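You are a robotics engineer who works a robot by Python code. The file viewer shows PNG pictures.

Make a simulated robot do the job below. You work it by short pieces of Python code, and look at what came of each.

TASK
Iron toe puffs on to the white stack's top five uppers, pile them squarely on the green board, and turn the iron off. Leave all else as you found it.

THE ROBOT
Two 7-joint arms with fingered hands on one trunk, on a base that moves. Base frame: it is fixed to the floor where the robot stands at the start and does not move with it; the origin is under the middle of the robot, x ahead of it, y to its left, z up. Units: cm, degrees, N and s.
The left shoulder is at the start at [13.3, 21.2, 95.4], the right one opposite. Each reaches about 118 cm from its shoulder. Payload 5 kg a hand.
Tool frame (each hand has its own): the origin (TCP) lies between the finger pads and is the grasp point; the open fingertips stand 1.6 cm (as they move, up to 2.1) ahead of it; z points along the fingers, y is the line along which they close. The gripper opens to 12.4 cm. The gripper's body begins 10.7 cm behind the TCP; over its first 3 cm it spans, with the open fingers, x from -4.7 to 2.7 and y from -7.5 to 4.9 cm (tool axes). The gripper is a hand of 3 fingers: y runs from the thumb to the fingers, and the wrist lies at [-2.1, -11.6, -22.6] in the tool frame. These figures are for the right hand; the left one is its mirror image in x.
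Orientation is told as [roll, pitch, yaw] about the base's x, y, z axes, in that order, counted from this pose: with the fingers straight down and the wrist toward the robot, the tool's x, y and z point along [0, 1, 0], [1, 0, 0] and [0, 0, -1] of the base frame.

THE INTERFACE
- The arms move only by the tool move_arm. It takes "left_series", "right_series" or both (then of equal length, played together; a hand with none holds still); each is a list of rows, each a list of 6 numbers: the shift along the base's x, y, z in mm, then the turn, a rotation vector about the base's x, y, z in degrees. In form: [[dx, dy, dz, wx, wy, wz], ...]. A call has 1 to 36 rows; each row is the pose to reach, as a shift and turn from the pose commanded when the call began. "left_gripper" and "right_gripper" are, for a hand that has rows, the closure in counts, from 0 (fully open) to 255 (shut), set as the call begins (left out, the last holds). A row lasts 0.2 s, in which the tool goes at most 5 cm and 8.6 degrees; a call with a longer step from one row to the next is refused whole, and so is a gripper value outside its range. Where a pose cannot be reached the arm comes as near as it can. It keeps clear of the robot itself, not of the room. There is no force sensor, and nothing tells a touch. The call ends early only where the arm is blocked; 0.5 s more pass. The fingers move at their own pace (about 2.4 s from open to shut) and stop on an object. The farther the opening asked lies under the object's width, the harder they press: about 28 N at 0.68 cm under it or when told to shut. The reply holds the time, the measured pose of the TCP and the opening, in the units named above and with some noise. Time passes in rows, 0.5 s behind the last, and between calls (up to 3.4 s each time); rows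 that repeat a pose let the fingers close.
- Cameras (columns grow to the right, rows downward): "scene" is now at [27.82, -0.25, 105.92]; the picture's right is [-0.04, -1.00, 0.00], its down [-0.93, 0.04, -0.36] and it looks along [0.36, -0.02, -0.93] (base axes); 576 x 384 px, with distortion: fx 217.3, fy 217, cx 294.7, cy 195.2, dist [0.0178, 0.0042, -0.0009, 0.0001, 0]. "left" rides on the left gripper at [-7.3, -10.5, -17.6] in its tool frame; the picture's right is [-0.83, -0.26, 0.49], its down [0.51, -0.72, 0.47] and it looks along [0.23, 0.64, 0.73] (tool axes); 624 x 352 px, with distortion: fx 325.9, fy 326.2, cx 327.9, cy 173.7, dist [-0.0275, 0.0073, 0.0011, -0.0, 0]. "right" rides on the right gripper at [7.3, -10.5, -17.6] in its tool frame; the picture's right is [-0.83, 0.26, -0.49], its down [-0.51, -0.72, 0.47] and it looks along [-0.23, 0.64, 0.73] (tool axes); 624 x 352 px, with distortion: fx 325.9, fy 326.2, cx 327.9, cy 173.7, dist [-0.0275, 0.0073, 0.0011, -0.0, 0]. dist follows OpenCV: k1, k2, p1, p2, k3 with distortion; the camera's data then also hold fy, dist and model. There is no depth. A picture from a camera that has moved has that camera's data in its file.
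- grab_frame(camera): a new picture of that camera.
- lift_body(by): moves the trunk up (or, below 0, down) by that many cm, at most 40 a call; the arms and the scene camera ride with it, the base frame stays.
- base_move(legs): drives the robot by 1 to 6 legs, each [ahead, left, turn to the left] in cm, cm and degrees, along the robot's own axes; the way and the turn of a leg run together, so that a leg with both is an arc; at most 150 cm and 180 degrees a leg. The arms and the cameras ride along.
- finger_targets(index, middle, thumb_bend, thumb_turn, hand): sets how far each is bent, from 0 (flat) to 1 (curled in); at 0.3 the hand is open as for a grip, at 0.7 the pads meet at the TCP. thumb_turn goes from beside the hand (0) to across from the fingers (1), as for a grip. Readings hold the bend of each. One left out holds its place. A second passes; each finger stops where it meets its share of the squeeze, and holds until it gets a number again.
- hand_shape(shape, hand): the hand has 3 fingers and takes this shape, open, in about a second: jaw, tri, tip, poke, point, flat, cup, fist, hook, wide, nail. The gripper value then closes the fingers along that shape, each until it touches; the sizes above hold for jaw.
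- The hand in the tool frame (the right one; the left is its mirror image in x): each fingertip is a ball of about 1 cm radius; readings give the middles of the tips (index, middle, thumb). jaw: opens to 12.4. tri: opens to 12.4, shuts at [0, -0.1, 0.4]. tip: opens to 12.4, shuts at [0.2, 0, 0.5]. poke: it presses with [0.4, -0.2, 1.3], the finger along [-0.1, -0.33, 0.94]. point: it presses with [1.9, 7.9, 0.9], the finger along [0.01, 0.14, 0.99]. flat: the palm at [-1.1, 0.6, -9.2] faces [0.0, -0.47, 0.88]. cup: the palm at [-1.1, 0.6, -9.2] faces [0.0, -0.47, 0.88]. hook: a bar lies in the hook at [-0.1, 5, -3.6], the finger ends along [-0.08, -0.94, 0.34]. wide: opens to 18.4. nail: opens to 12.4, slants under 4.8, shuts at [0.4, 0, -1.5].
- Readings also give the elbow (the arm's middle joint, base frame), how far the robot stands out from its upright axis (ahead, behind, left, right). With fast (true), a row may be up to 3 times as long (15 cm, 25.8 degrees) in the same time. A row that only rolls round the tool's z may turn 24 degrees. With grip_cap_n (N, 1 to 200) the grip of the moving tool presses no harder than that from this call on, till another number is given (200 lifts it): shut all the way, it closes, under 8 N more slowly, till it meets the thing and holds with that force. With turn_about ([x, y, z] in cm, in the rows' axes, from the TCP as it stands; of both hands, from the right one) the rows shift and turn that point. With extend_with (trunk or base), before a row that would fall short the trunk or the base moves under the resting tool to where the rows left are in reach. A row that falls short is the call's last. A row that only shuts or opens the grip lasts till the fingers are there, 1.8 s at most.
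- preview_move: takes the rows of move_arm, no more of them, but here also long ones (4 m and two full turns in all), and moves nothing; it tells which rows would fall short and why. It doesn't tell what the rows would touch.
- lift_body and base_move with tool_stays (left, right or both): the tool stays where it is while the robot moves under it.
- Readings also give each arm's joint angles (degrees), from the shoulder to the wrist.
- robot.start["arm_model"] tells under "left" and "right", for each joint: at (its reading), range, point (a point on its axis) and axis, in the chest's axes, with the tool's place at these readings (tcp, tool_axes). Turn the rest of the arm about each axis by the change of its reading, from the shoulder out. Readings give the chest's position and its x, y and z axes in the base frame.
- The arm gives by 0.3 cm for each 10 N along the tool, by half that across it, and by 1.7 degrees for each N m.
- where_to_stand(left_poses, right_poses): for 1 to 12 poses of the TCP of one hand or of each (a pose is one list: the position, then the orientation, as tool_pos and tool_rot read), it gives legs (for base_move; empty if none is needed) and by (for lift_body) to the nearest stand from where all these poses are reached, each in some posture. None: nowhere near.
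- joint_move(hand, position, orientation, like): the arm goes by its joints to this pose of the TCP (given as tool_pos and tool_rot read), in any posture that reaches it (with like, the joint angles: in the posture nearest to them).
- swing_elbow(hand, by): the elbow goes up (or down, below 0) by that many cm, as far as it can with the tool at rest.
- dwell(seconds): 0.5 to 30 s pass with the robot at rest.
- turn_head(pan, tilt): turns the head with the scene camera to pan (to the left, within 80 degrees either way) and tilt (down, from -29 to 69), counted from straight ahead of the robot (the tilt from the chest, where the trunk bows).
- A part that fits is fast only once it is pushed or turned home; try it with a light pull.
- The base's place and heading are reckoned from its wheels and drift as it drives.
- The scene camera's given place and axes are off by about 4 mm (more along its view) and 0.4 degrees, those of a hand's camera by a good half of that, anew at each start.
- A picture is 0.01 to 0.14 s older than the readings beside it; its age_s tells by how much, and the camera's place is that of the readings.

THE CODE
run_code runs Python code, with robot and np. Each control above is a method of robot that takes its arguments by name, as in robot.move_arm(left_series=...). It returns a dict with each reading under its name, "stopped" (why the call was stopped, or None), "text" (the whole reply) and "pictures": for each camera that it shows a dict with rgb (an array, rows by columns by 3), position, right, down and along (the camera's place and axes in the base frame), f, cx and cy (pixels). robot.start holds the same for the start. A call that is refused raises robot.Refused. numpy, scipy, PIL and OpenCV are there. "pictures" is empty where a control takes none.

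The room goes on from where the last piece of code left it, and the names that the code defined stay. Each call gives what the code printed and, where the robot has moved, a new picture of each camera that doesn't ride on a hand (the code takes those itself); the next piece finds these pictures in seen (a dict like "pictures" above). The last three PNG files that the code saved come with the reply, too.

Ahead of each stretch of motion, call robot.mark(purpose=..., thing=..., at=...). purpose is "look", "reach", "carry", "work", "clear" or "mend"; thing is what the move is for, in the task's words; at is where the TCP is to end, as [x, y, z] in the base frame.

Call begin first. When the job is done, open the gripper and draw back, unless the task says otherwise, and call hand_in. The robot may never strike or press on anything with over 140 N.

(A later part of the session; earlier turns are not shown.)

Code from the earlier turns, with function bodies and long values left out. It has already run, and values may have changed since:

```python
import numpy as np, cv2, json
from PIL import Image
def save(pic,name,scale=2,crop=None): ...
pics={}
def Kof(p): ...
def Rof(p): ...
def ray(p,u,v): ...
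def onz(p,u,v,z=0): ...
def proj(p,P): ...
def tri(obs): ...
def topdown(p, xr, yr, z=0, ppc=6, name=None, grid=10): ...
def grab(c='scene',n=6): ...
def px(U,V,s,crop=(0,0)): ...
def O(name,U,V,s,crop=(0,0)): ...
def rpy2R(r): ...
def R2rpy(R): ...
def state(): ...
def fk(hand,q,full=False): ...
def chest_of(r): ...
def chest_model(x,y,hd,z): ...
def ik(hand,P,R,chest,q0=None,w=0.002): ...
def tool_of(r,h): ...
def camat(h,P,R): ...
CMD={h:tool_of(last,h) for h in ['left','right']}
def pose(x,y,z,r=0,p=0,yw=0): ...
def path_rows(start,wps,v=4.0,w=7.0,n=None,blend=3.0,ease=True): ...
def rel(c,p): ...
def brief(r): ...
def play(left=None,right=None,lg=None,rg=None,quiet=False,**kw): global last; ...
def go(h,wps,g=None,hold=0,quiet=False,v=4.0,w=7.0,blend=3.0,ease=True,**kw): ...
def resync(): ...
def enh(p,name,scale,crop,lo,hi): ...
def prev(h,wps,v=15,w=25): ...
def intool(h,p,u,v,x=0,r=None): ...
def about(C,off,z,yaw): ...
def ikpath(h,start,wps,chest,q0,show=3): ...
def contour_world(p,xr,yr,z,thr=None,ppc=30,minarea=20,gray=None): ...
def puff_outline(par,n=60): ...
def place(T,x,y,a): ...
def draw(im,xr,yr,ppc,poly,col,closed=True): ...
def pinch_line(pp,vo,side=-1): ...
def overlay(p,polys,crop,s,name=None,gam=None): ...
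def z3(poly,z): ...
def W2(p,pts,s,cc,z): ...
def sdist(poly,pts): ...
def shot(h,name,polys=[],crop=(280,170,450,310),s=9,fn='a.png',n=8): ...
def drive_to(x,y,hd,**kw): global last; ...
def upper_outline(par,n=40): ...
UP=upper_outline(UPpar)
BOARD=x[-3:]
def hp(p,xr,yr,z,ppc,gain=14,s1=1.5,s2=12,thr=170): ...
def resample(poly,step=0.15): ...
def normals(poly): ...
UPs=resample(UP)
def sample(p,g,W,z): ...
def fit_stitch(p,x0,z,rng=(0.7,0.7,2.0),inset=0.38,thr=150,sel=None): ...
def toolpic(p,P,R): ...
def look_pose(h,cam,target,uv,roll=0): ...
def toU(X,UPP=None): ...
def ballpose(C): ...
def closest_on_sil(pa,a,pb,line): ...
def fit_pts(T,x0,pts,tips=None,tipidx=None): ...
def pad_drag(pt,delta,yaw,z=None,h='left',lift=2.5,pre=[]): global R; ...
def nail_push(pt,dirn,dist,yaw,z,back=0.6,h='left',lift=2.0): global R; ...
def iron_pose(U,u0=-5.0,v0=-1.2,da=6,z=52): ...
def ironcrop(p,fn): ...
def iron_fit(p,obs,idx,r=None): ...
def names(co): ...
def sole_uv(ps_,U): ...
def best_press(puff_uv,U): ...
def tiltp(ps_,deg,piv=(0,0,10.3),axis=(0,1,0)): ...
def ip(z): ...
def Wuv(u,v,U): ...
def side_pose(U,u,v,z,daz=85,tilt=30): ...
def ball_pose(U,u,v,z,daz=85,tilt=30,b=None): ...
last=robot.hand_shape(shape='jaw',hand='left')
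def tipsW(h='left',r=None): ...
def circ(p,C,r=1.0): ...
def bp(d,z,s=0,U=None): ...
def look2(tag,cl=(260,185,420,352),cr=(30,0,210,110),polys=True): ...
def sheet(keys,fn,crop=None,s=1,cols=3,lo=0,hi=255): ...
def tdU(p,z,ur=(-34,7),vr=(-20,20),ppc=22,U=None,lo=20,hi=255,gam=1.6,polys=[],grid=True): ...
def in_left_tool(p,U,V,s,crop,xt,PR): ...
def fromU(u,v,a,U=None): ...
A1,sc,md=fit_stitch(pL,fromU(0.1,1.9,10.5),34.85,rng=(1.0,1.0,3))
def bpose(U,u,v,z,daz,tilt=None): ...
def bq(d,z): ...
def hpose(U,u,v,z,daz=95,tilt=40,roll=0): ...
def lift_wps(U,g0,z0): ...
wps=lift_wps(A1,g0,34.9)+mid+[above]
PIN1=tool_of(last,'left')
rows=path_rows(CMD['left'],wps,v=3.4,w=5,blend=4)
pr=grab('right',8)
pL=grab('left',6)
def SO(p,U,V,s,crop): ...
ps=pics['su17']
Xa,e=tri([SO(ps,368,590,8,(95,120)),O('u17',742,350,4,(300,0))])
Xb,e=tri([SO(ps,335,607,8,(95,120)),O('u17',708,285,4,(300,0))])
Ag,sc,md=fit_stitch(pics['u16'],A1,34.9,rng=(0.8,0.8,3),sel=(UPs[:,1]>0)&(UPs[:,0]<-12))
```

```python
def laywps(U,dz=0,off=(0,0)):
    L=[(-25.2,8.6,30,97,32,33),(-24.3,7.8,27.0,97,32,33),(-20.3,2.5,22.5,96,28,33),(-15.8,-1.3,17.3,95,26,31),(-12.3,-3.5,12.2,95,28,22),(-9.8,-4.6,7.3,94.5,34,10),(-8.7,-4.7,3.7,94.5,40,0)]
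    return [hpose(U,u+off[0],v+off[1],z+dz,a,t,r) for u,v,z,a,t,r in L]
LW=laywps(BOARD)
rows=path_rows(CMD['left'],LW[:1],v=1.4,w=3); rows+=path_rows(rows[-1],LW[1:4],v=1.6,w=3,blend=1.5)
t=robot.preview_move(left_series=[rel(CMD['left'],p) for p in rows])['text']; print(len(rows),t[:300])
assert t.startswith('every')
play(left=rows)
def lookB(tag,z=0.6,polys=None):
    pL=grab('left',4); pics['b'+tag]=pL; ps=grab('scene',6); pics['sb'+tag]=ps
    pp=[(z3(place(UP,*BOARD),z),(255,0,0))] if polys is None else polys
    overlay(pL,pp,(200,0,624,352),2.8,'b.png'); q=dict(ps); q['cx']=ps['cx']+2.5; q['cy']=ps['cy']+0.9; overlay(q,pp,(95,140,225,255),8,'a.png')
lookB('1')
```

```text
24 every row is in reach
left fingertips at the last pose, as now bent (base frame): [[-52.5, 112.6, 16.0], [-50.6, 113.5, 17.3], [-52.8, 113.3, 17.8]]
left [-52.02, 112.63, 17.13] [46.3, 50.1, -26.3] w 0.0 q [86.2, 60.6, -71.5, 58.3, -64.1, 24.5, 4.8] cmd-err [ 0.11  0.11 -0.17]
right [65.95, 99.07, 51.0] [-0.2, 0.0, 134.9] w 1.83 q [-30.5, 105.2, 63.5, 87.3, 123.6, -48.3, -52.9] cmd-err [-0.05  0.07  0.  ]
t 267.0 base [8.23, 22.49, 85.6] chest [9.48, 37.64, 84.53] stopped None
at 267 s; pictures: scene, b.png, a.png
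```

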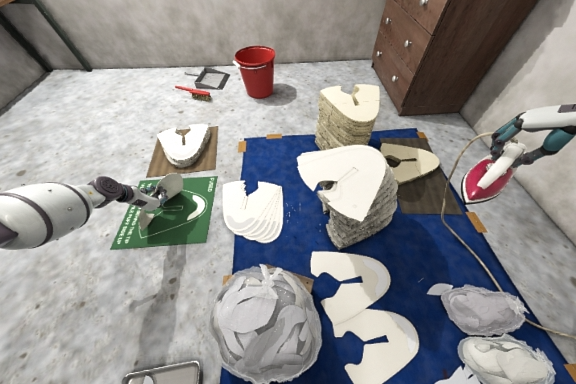

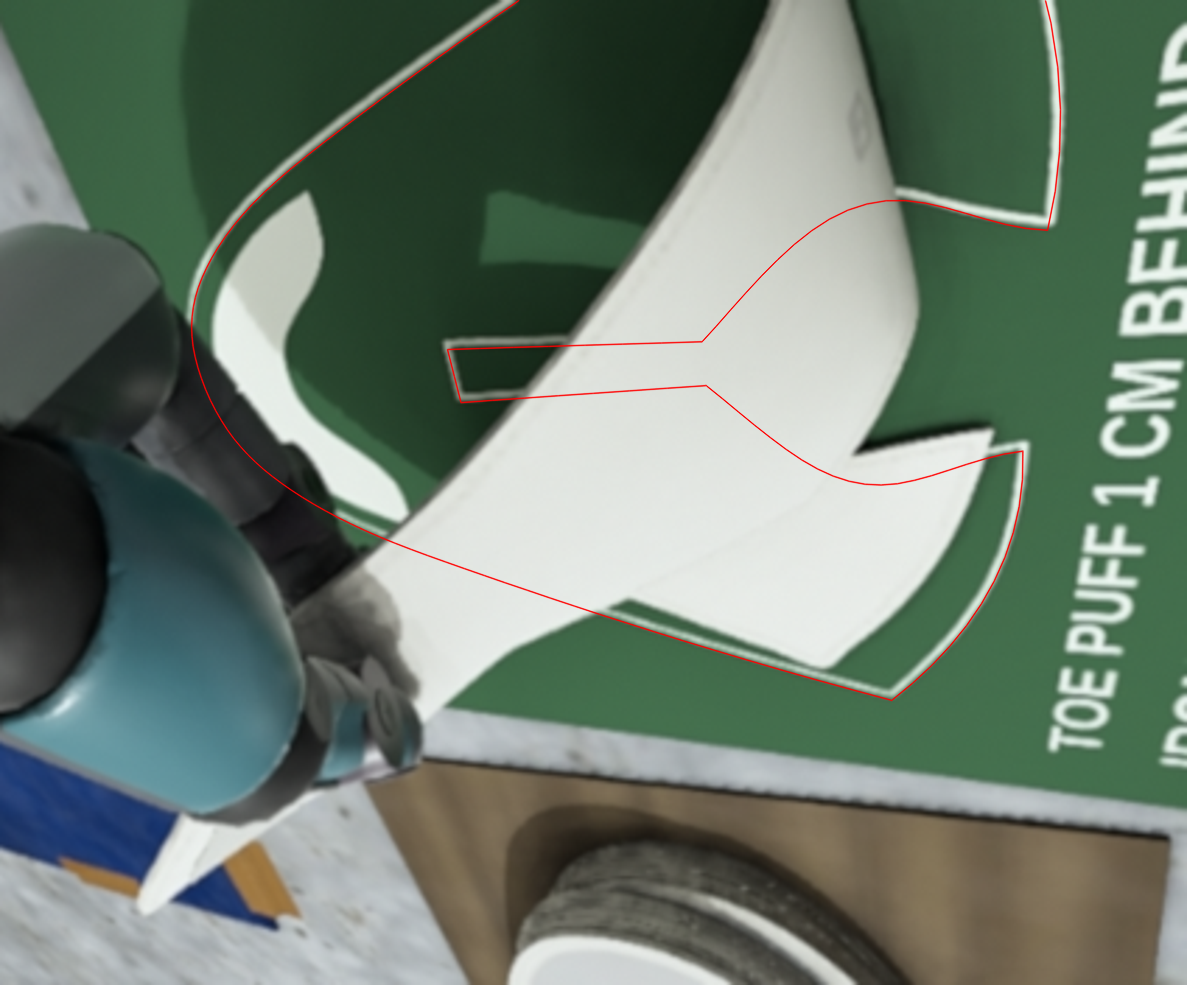

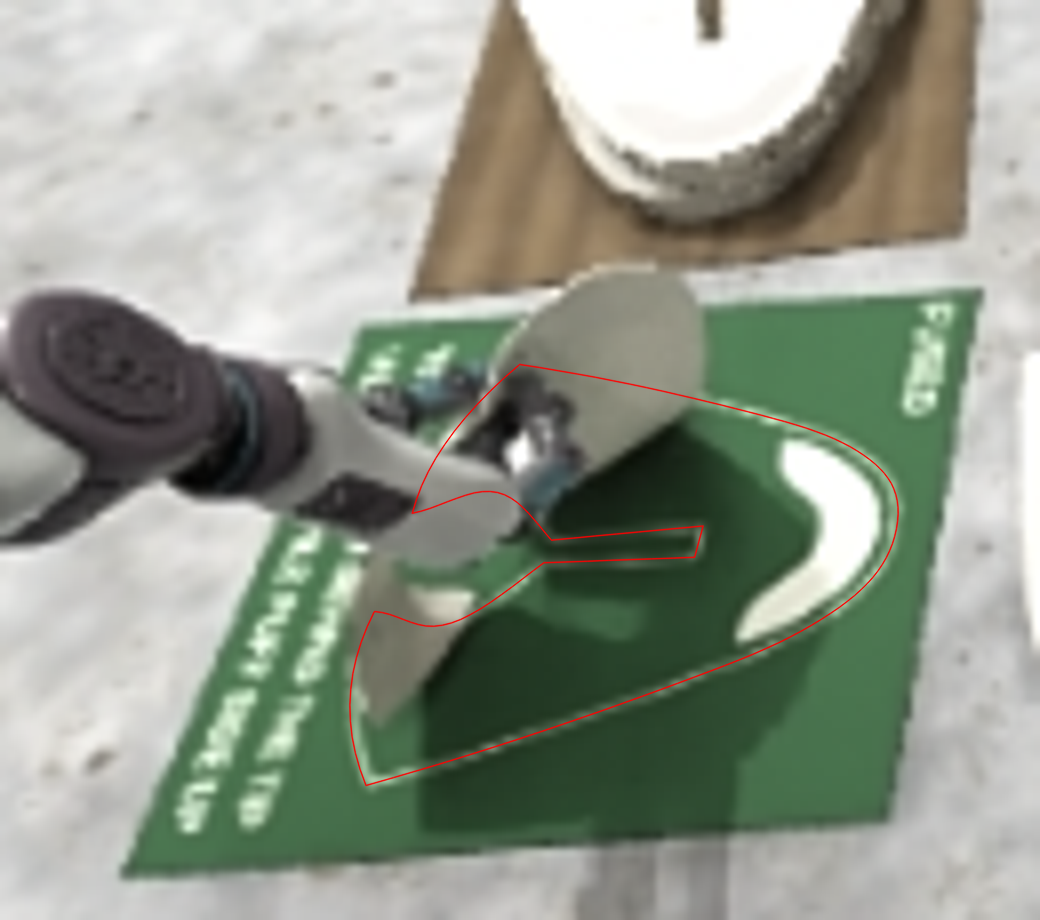

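```python
wps=[hpose(BOARD,-19,-1,25,95,20,45),hpose(BOARD,-26.5,-4.2,27,95,10,58)]
rows=path_rows(CMD['left'],wps,v=1.8,w=3.5,blend=2)
L2=[(-26.5,-4.2,22.5,95,10,58),(-20.5,-4.4,20.3,95,10,58),(-15,-4.5,16,95,12,52),(-11.5,-4.6,11,95,20,38),(-9.5,-4.7,6.8,94.5,31,18),(-8.7,-4.7,3.7,94.5,40,0)]
r2=path_rows(rows[-1],[hpose(BOARD,*a) for a in L2],v=4,w=8)
t=robot.preview_move(left_series=[rel(CMD['left'],p) for p in rows+r2])['text']; print(len(rows),t[:400])
assert t.startswith('every')
robot.mark(purpose='mend',thing='upper 1 (free the tucked wing)',at=[float(v) for v in np.round(rows[-1][0],1)])
play(left=rows)
lookB('2')
```

```text
11 every row is in reach
left fingertips at the last pose, as now bent (base frame): [[-45.5, 109.7, 2.6], [-43.2, 110.1, 2.9], [-44.9, 110.9, 4.1]]
left [-62.54, 108.91, 26.93] [78.1, 31.4, 3.8] w 0.0 q [58.1, 62.6, -28.8, 54.6, -22.4, 37.6, -32.8] cmd-err [-0.01  0.22 -0.07]
right [65.97, 99.05, 51.01] [-0.2, 0.0, 134.9] w 1.83 q [-30.5, 105.2, 63.5, 87.3, 123.6, -48.3, -52.9] cmd-err [-0.03  0.05  0.01]
t 269.7 base [8.23, 22.49, 85.6] chest [9.5, 37.63, 84.53] stopped None
at 270 s; pictures: scene, b.png, a.png
```

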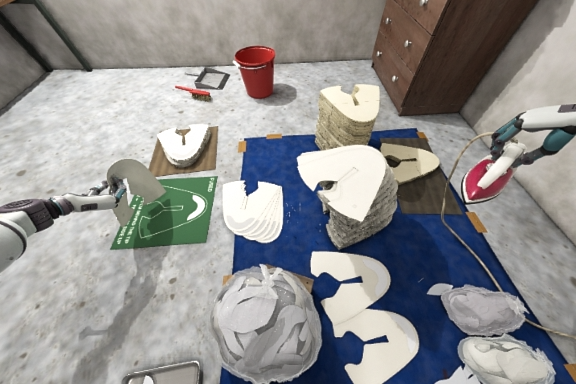

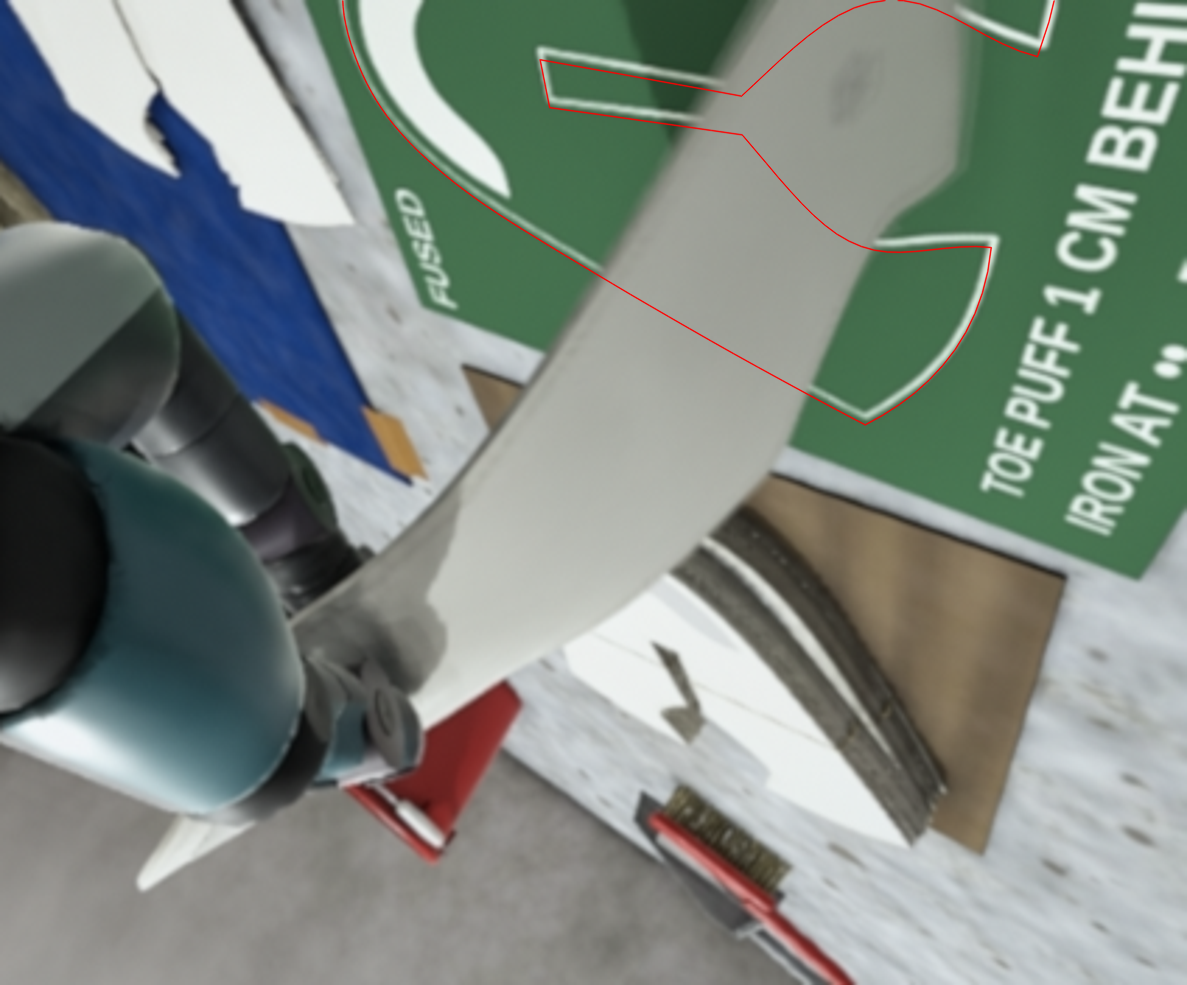

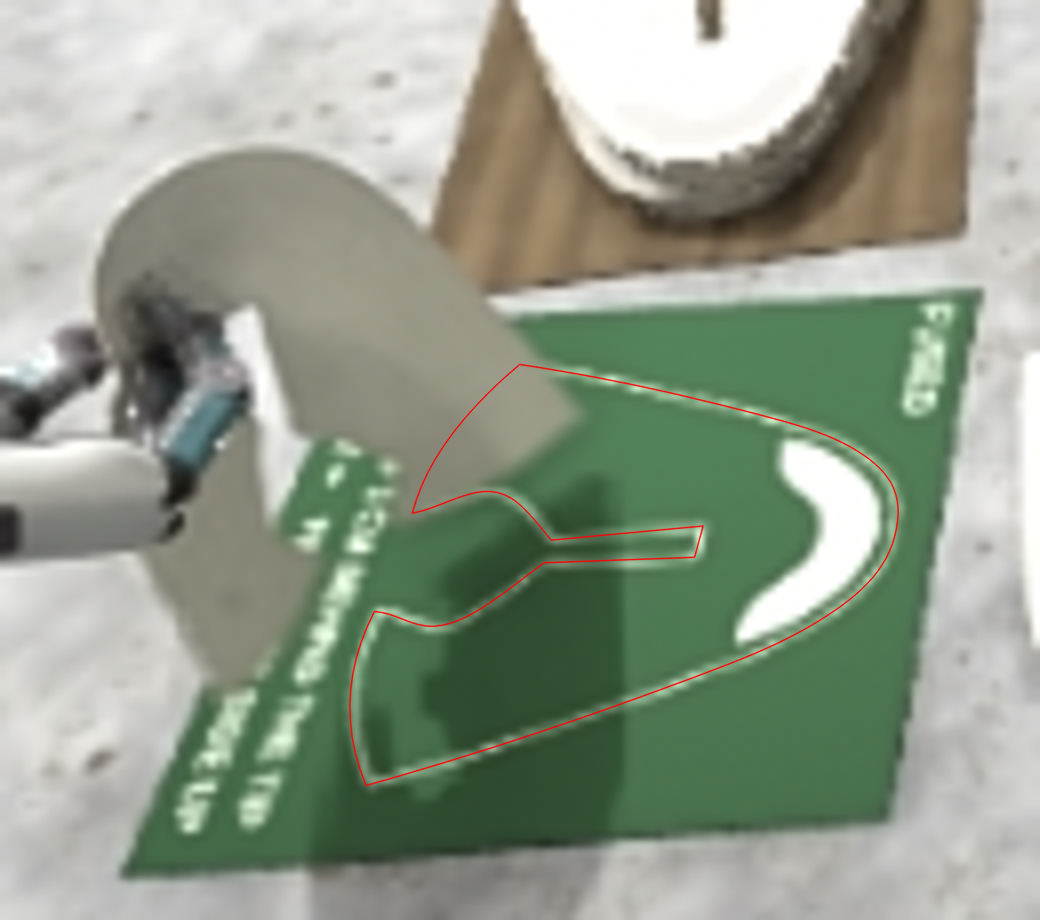

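```python
pL=grab('left',4); pics['b2']=pL; ps=grab('scene',16); pics['sb2']=ps
enh(ps,'a.png',9,(95,150,205,255),30,220); enh(pics['su17'],'c.png',9,(115,170,225,270),30,220)
overlay(pL,[],(380,0,624,200),5,'b.png')
```

```text
at 273 s; pictures: a.png, c.png, b.png
```

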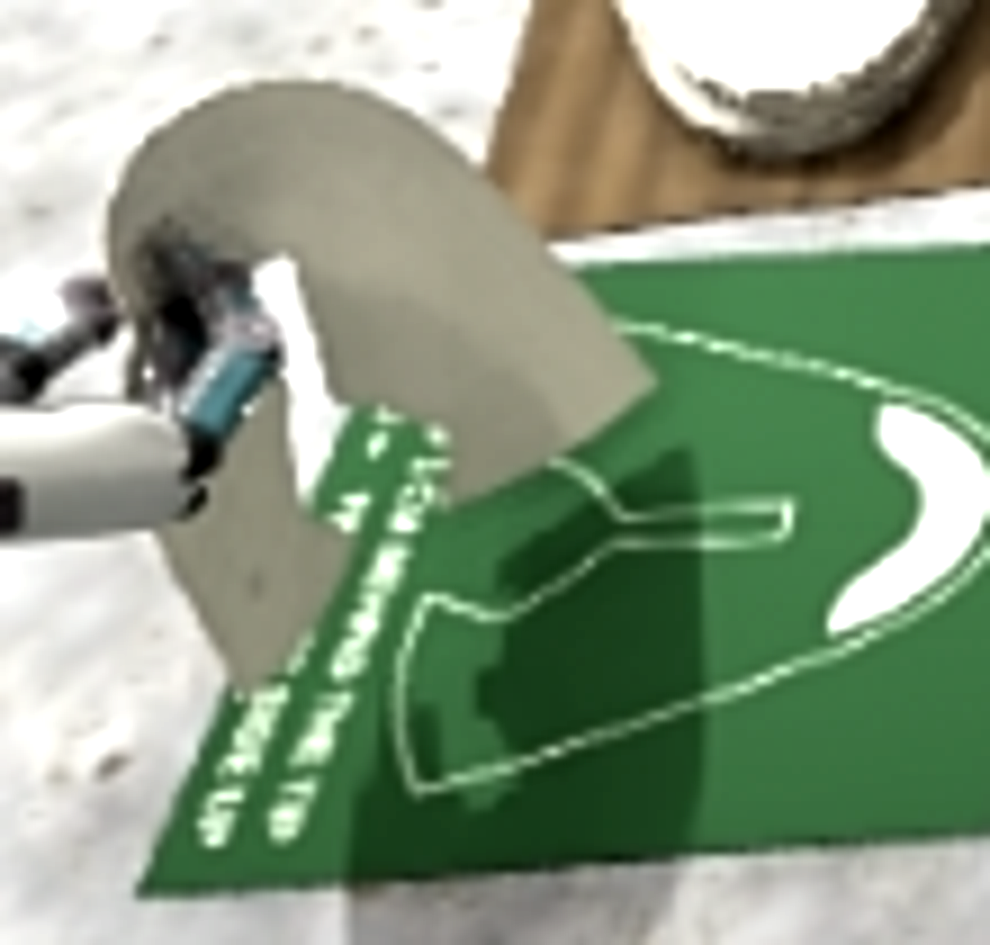

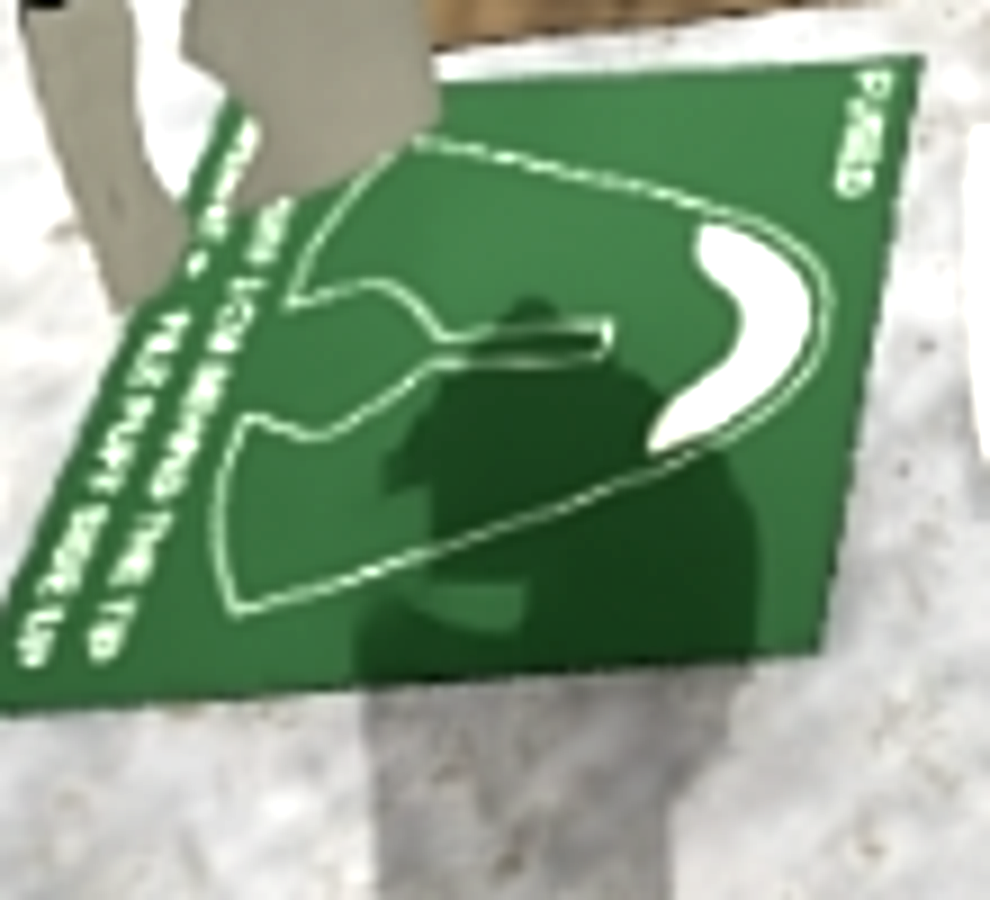

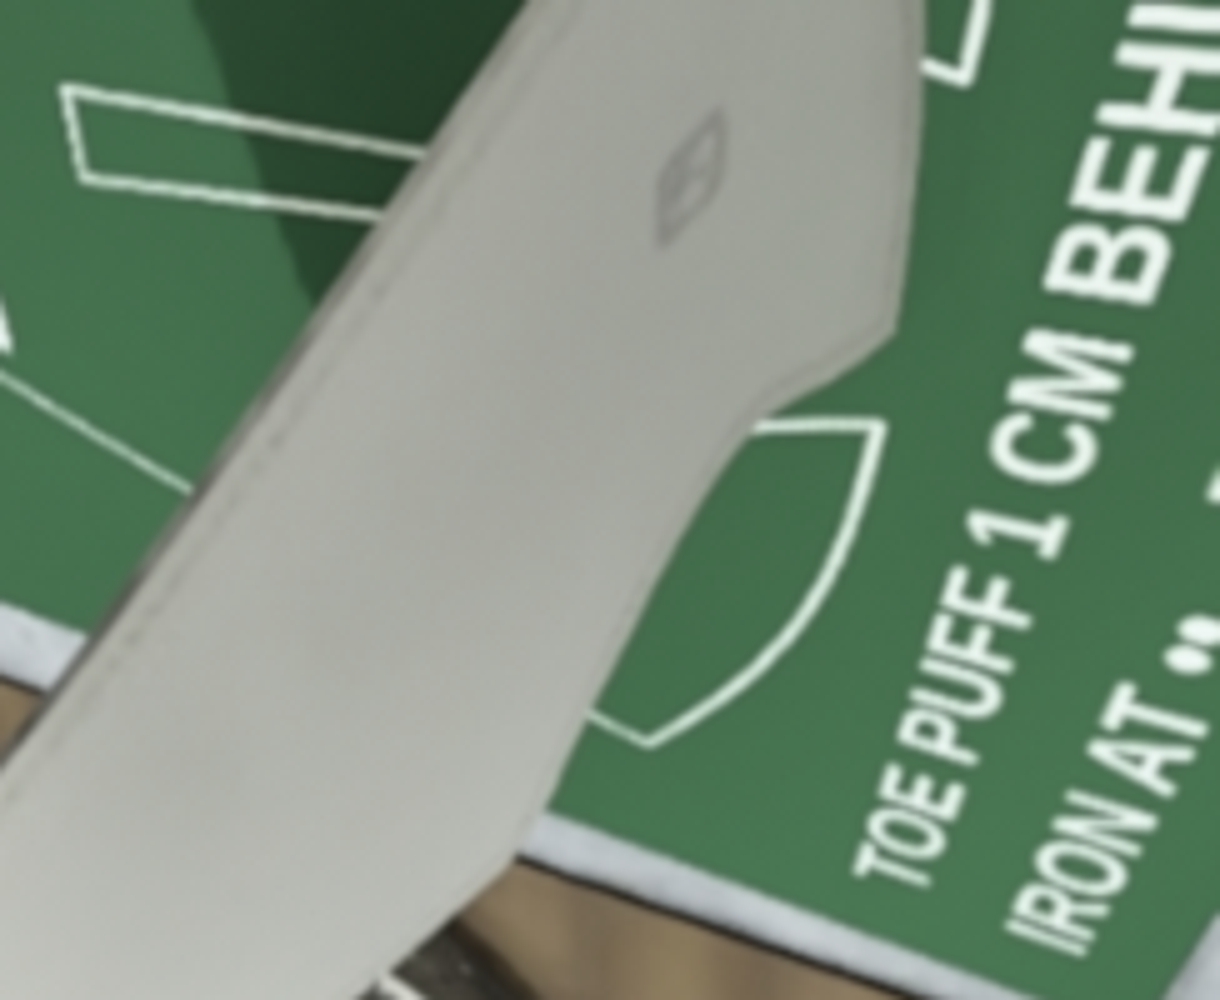

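```python
def son(p,U,V,s,crop,z=0.5): _,u,v=SO(p,U,V,s,crop); return onz(p,u,v,z)
s1=son(pics['su17'],385,490,9,(115,170)); SUN=s1-Xa; SUN=SUN/-SUN[2]; print('sun',SUN, 'shadow of far inner',toU(s1,BOARD))
def by_shadow(p,U,V,Us,Vs,s,crop):
    _,u,v=SO(p,U,V,s,crop); d=ray(p,u,v); o=p['position']; sh=son(p,Us,Vs,s,crop)
    t=np.linalg.lstsq(np.c_[d,SUN],sh-o,rcond=None)[0]; X=o+d*t[0]; return X,np.linalg.norm(X+SUN*t[1]-sh)
X,e=by_shadow(pics['su17'],438,120,532,297,9,(115,170)); print('first hang far outer',np.round(toU(X,BOARD),1),e)
ps=pics['sb2']
for nm,a in [('far outer',(657,383,688,447)),('far inner',(450,505,498,585))]:
    X,e=by_shadow(ps,*a,9,(95,150)); print(nm,np.round(toU(X,BOARD),1),round(e,2))
X,e=tri([SO(ps,352,543,9,(95,150)),O('b2',893,330,5,(380,0))]); print('near inner',np.round(toU(X,BOARD),1),e)
_,u,v=SO(ps,240,688,9,(95,150)); d=ray(ps,u,v); o=ps['position']; b_=(X-o)@d; c_=np.sqrt(max(0,12.3**2-(np.linalg.norm(X-o)**2-b_*b_)))
print('near outer',[np.round(toU(o+d*(b_+s*c_),BOARD),1) for s in (-1,1)], 'tcp',np.round(toU(tool_of(last,'left')[0],BOARD),1))
```

```text
sun [ 0.35 -0.7  -1.  ] shadow of far inner [-21.71  -8.75   0.5 ]
first hang far outer [-19.6   9.5   9.1] 0.09467858735192503
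far outer [-19.7   7.9   3.6] 0.1
far inner [-28.1  -0.3   4.4] 0.09
near inner [-31.7  -2.8   5.2] [array([-0. , -0.1]), array([ 0.1, -0.4])]
near outer [array([-30.1, -14. ,  10.1]), array([-40.6,  -6.8,  -2.3])] tcp [-26.5  -4.   26.9]
at 273 s; pictures: none, as the robot has not moved
```

```python
LAY=[(-25.8,9.2,29.8,100,32,33),(-25.8,8.6,27.0,100,32,33),(-26,3.5,24.6,105,22,45),(-26,-1.5,21.6,108,13,54),(-21.3,-3.2,19.4,104,12,55),(-16.2,-4.0,15.6,99,14,50),(-12.3,-4.3,10.8,96,21,37),(-9.8,-4.6,6.8,94.5,31,18),(-8.7,-4.7,3.7,94.5,40,0)]
LW=[hpose(BOARD,*a) for a in LAY]
rows=path_rows(CMD['left'],[hpose(BOARD,-26,3,30.3,98,24,43),LW[0]],v=1.6,w=3.5,blend=2); rows+=[rows[-1]]*2
rows+=path_rows(rows[-1],LW[1:6],v=1.6,w=3.5,blend=1.2)
for i in range(0,len(rows),36):
    t=robot.preview_move(left_series=[rel(CMD['left'],p) for p in rows[::2]])['text']
print(len(rows),t[:400]); assert t.startswith('every')
robot.mark(purpose='carry',thing='upper 1',at=[-44.7,109.8,3.7])
play(left=rows)
lookB('3')
```

```text
34 every row is in reach
left fingertips at the last pose, as now bent (base frame): [[-52.8, 110.2, 14.6], [-51.5, 110.9, 16.5], [-53.6, 110.3, 16.4]]
left [-52.34, 109.88, 15.46] [72.0, 38.6, 2.4] w 0.0 q [59.9, 53.9, -34.3, 58.2, -37.6, 21.3, -26.2] cmd-err [-0.05  0.09 -0.14]
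right [65.94, 99.07, 51.01] [-0.2, 0.0, 134.9] w 1.86 q [-30.5, 105.2, 63.5, 87.3, 123.6, -48.3, -52.9] cmd-err [-0.06  0.07  0.01]
t 280.1 base [8.23, 22.49, 85.6] chest [9.47, 37.65, 84.52] stopped None
at 280 s; pictures: scene, b.png, a.png
```

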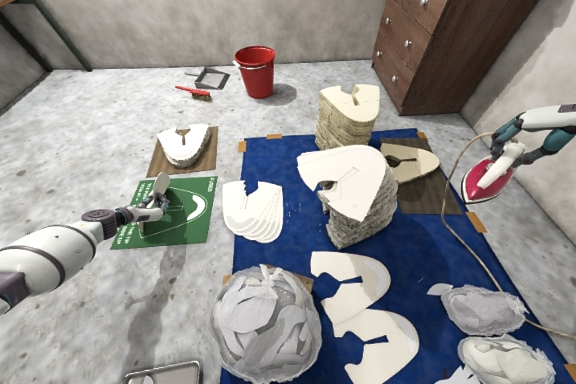

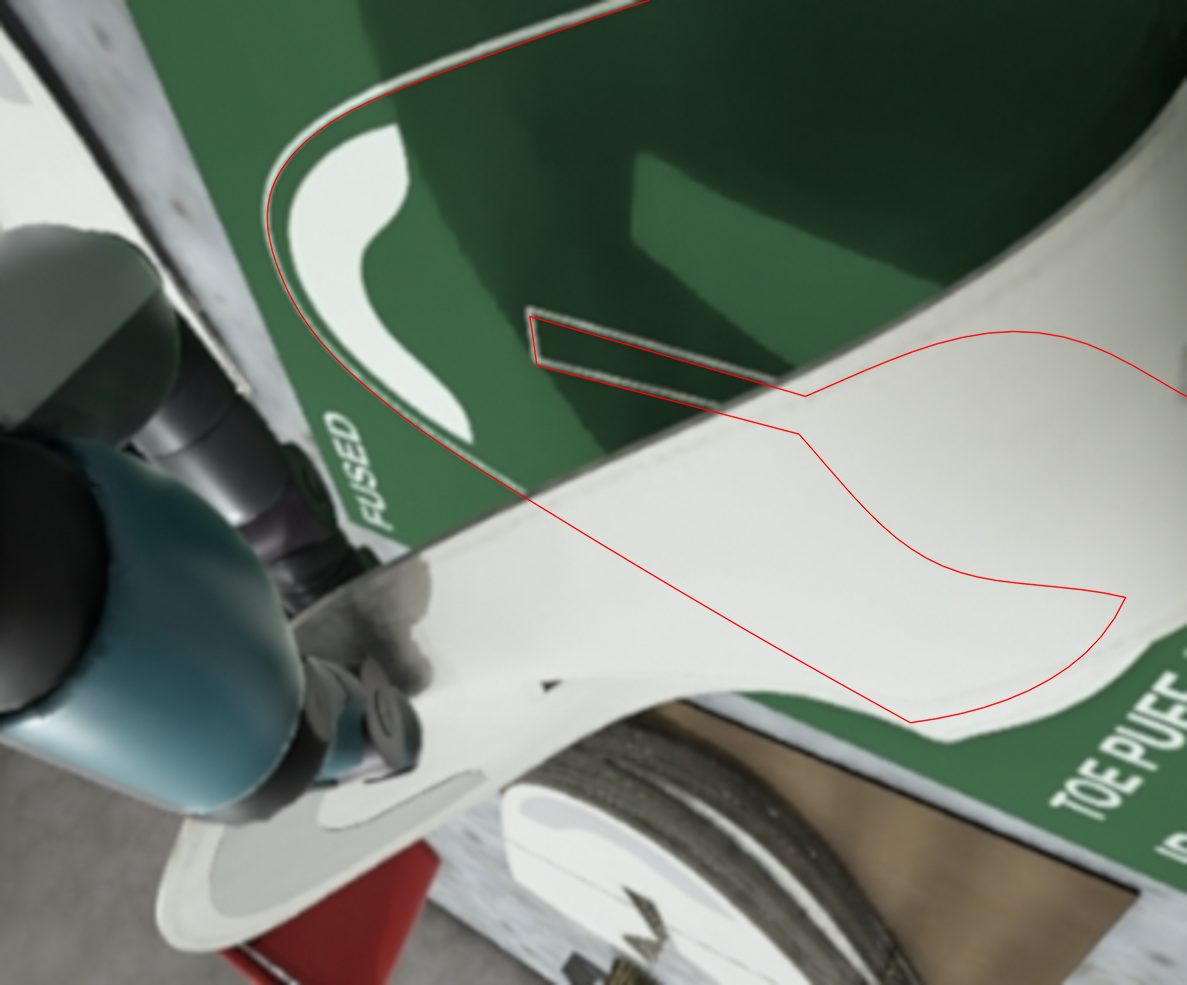

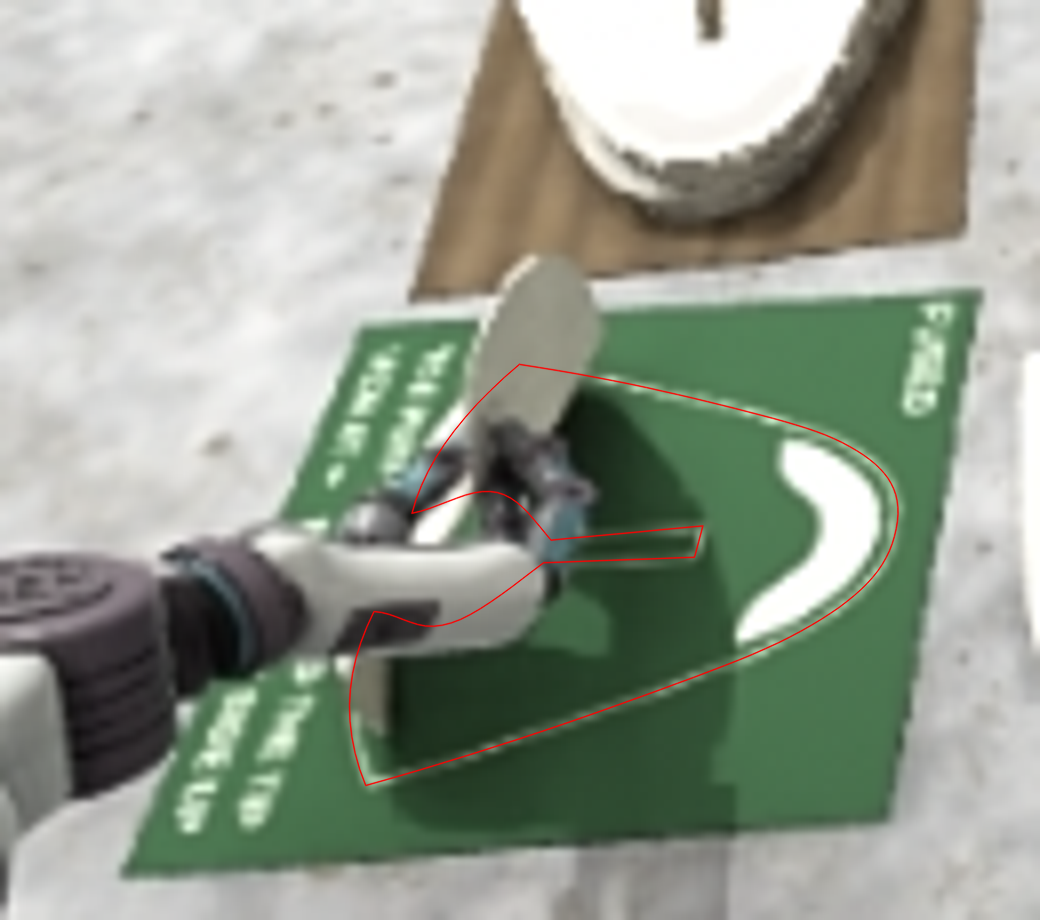

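```python
pL=grab('left',4); pics['b3']=pL; ps=grab('scene',16); pics['sb3']=ps
enh(ps,'a.png',14,(120,190,185,250),20,240); enh(pL,'b.png',4,(400,0,624,300),0,230)
print(np.round(toU(son(ps,388,735,8,(95,140)),BOARD),1))
for z in (0.5,2,4,6): print(z,np.round(toU(son(ps,388,735,8,(95,140),z),BOARD),1),np.round(proj(pL,son(ps,388,735,8,(95,140),z))))
```

```text
[-27.2 -12.2   0.5]
0.5 [-27.2 -12.2   0.5] [[638.   9.]]
2 [-26.1 -13.    2. ] [[610.   6.]]
4 [-24.6 -14.1   4. ] [[569.   1.]]
6 [-23.1 -15.2   6. ] [[523.  -4.]]
at 280 s; pictures: a.png, b.png
```

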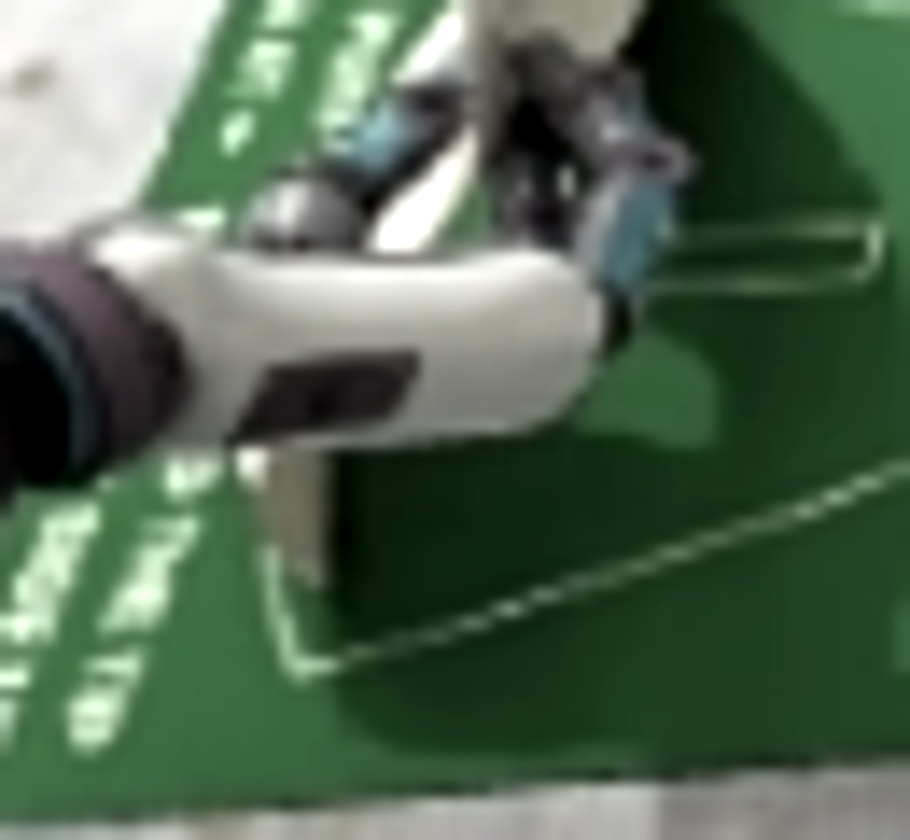

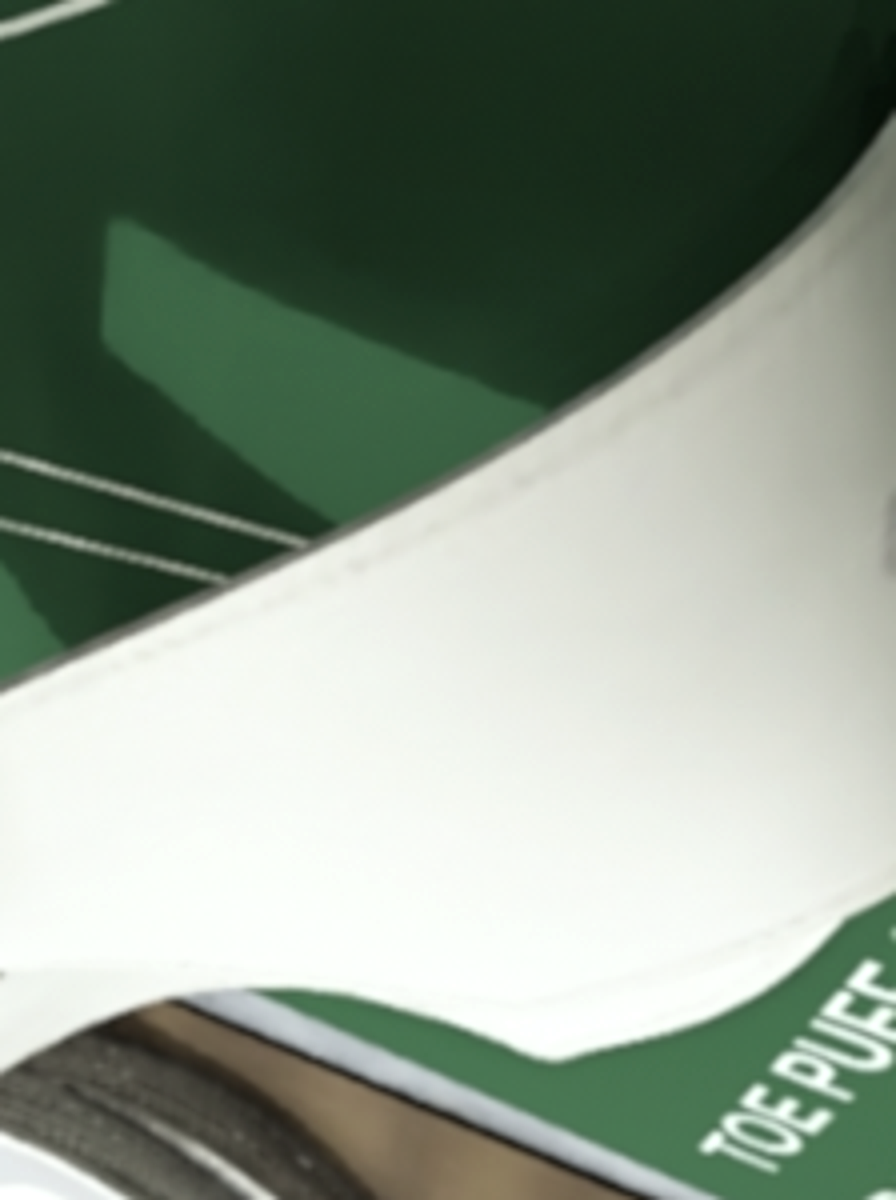

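```python
W_=[hpose(BOARD,*a) for a in [(-12.8,-4.3,15.0,96,16,47),(-10.3,-4.5,10.8,95,22,35),(-8.9,-4.6,6.8,94.5,31,17),(-8.7,-4.7,3.7,94.5,40,0)]]
go('left',W_,v=1.4,w=4,blend=1.0)
lookB('4')
Image.fromarray(tdU(pics['b4'],0.7,U=BOARD,polys=[(place(UP,*BOARD),(255,0,0))],gam=1.2)).save('c.png')
```

```text
left [-44.77, 109.83, 3.62] [-0.2, 50.0, -80.2] w 0.0 q [101.3, 44.8, -109.4, 47.5, -85.5, 27.2, 22.6] cmd-err [-0.01  0.07 -0.08]
right [65.95, 99.07, 51.01] [-0.2, 0.0, 134.9] w 1.88 q [-30.6, 105.2, 63.5, 87.2, 123.6, -48.3, -53.0] cmd-err [-0.05  0.07  0.01]
t 284.3 base [8.23, 22.49, 85.6] chest [9.42, 37.75, 84.55] stopped None
at 284 s; pictures: scene, b.png, a.png, c.png
```

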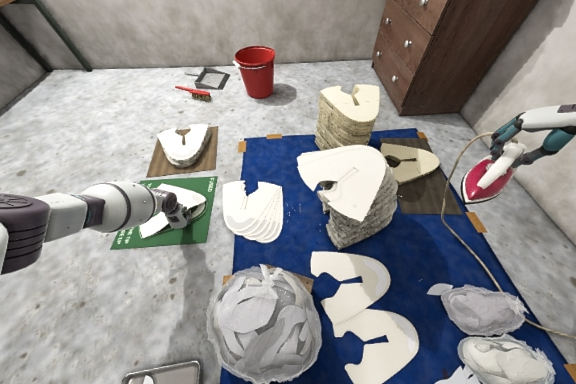

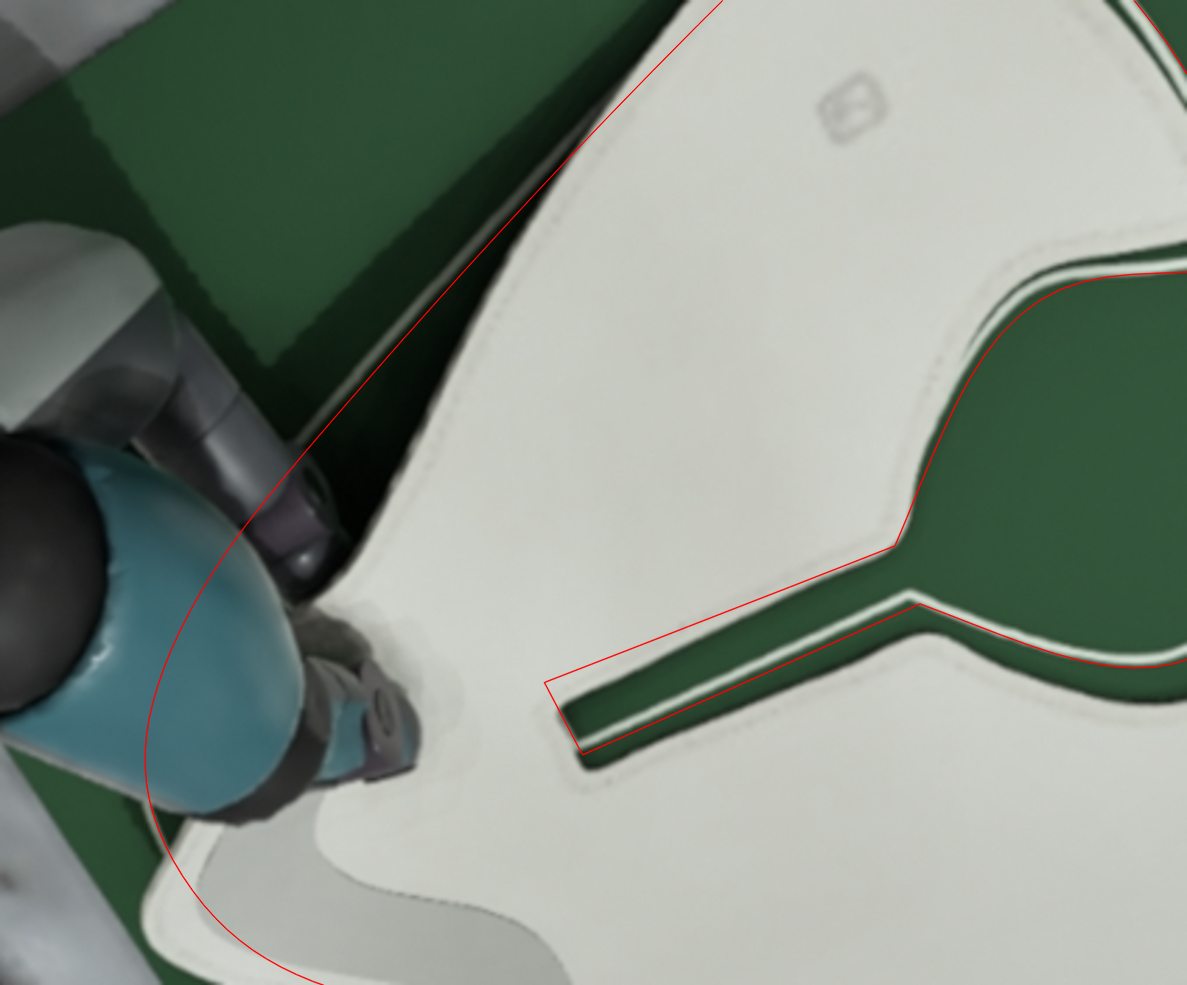

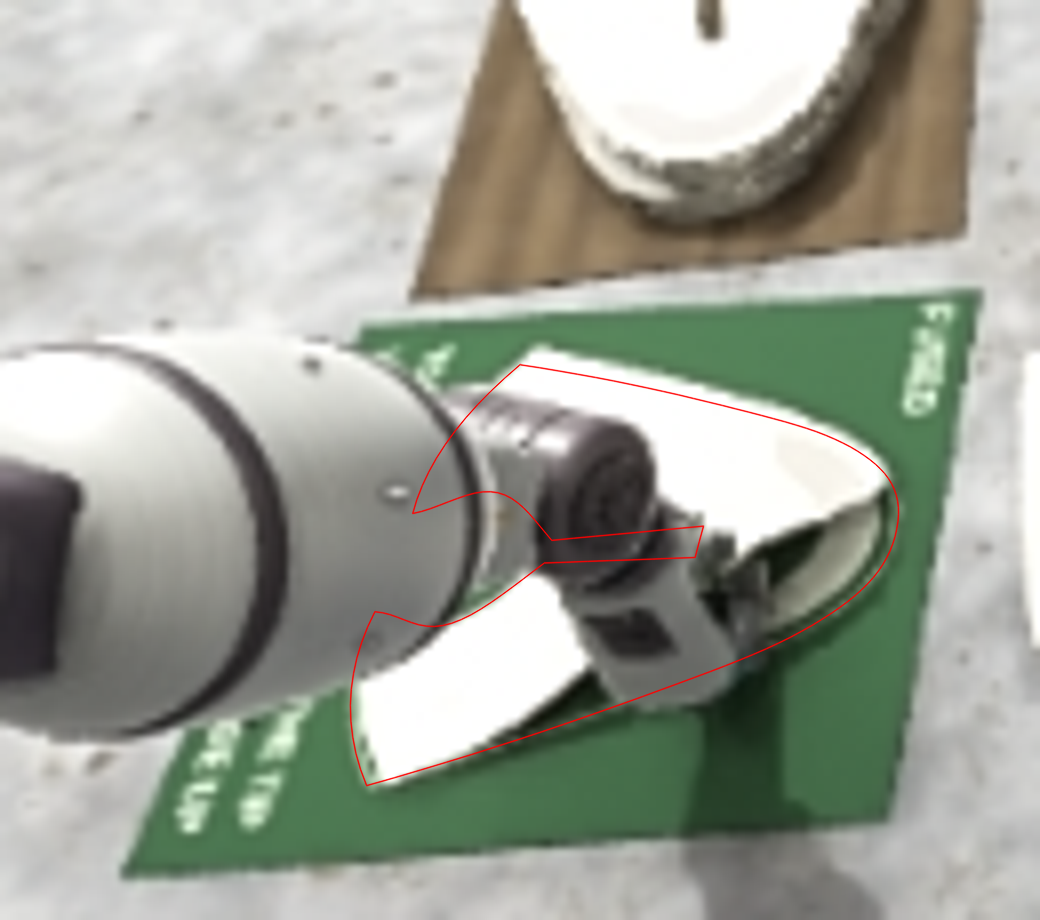

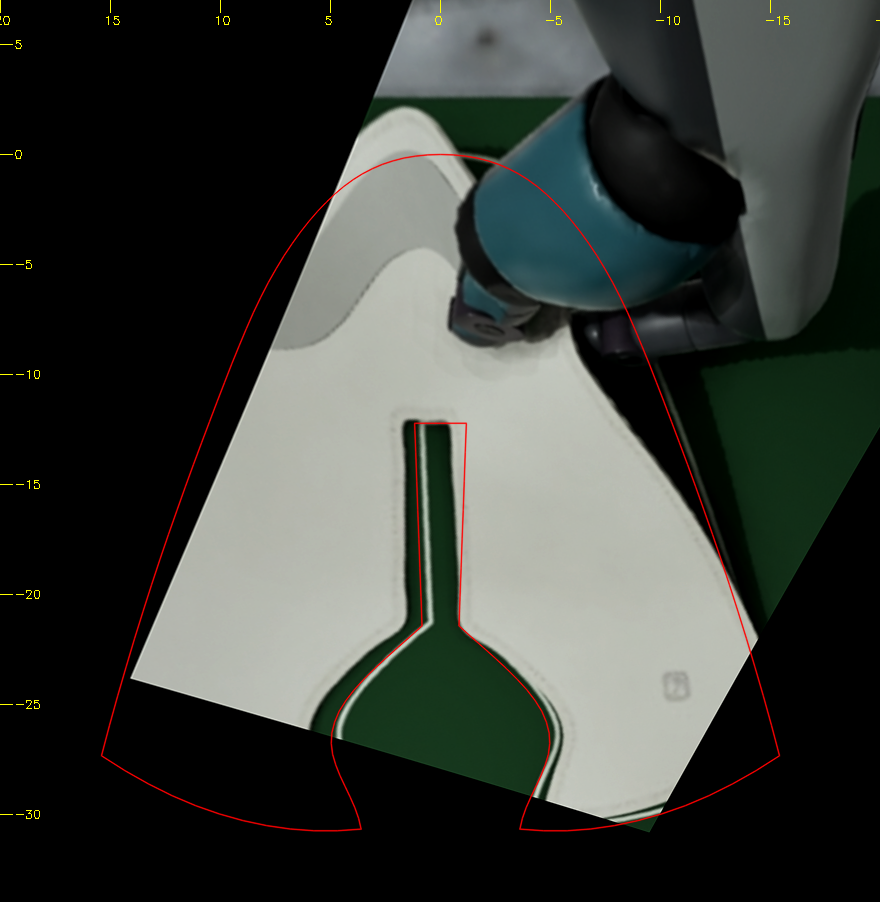

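```python
robot.mark(purpose='clear',thing='upper 1',at=[float(v) for v in np.round(hpose(BOARD,-9,-14,9)[0],1)])
rows=[CMD['left']]+path_rows(CMD['left'],[hpose(BOARD,-8.3,-10.5,3.6,94.5,40,0),hpose(BOARD,-12,-13,12,94.5,38,0)],v=1.6,w=4,blend=1.0)
play(left=rows,lg=210)
lookB('5')
Image.fromarray(tdU(pics['b5'],0.6,U=BOARD,polys=[(place(UP,*BOARD),(255,0,0))],gam=1.2)).save('c.png')
```

```text
left [-47.29, 101.37, 11.92] [-0.1, 51.8, -80.4] w 2.34 q [110.9, 62.3, -117.8, 76.6, -111.0, 25.9, 48.9] cmd-err [ 0.02  0.17 -0.08]
right [65.95, 99.06, 51.0] [-0.2, 0.0, 134.9] w 1.88 q [-30.5, 105.2, 63.5, 87.3, 123.6, -48.4, -52.9] cmd-err [-0.05  0.06  0.  ]
t 288.0 base [8.23, 22.49, 85.6] chest [9.49, 37.55, 84.38] stopped None
at 288 s; pictures: scene, b.png, a.png, c.png
```

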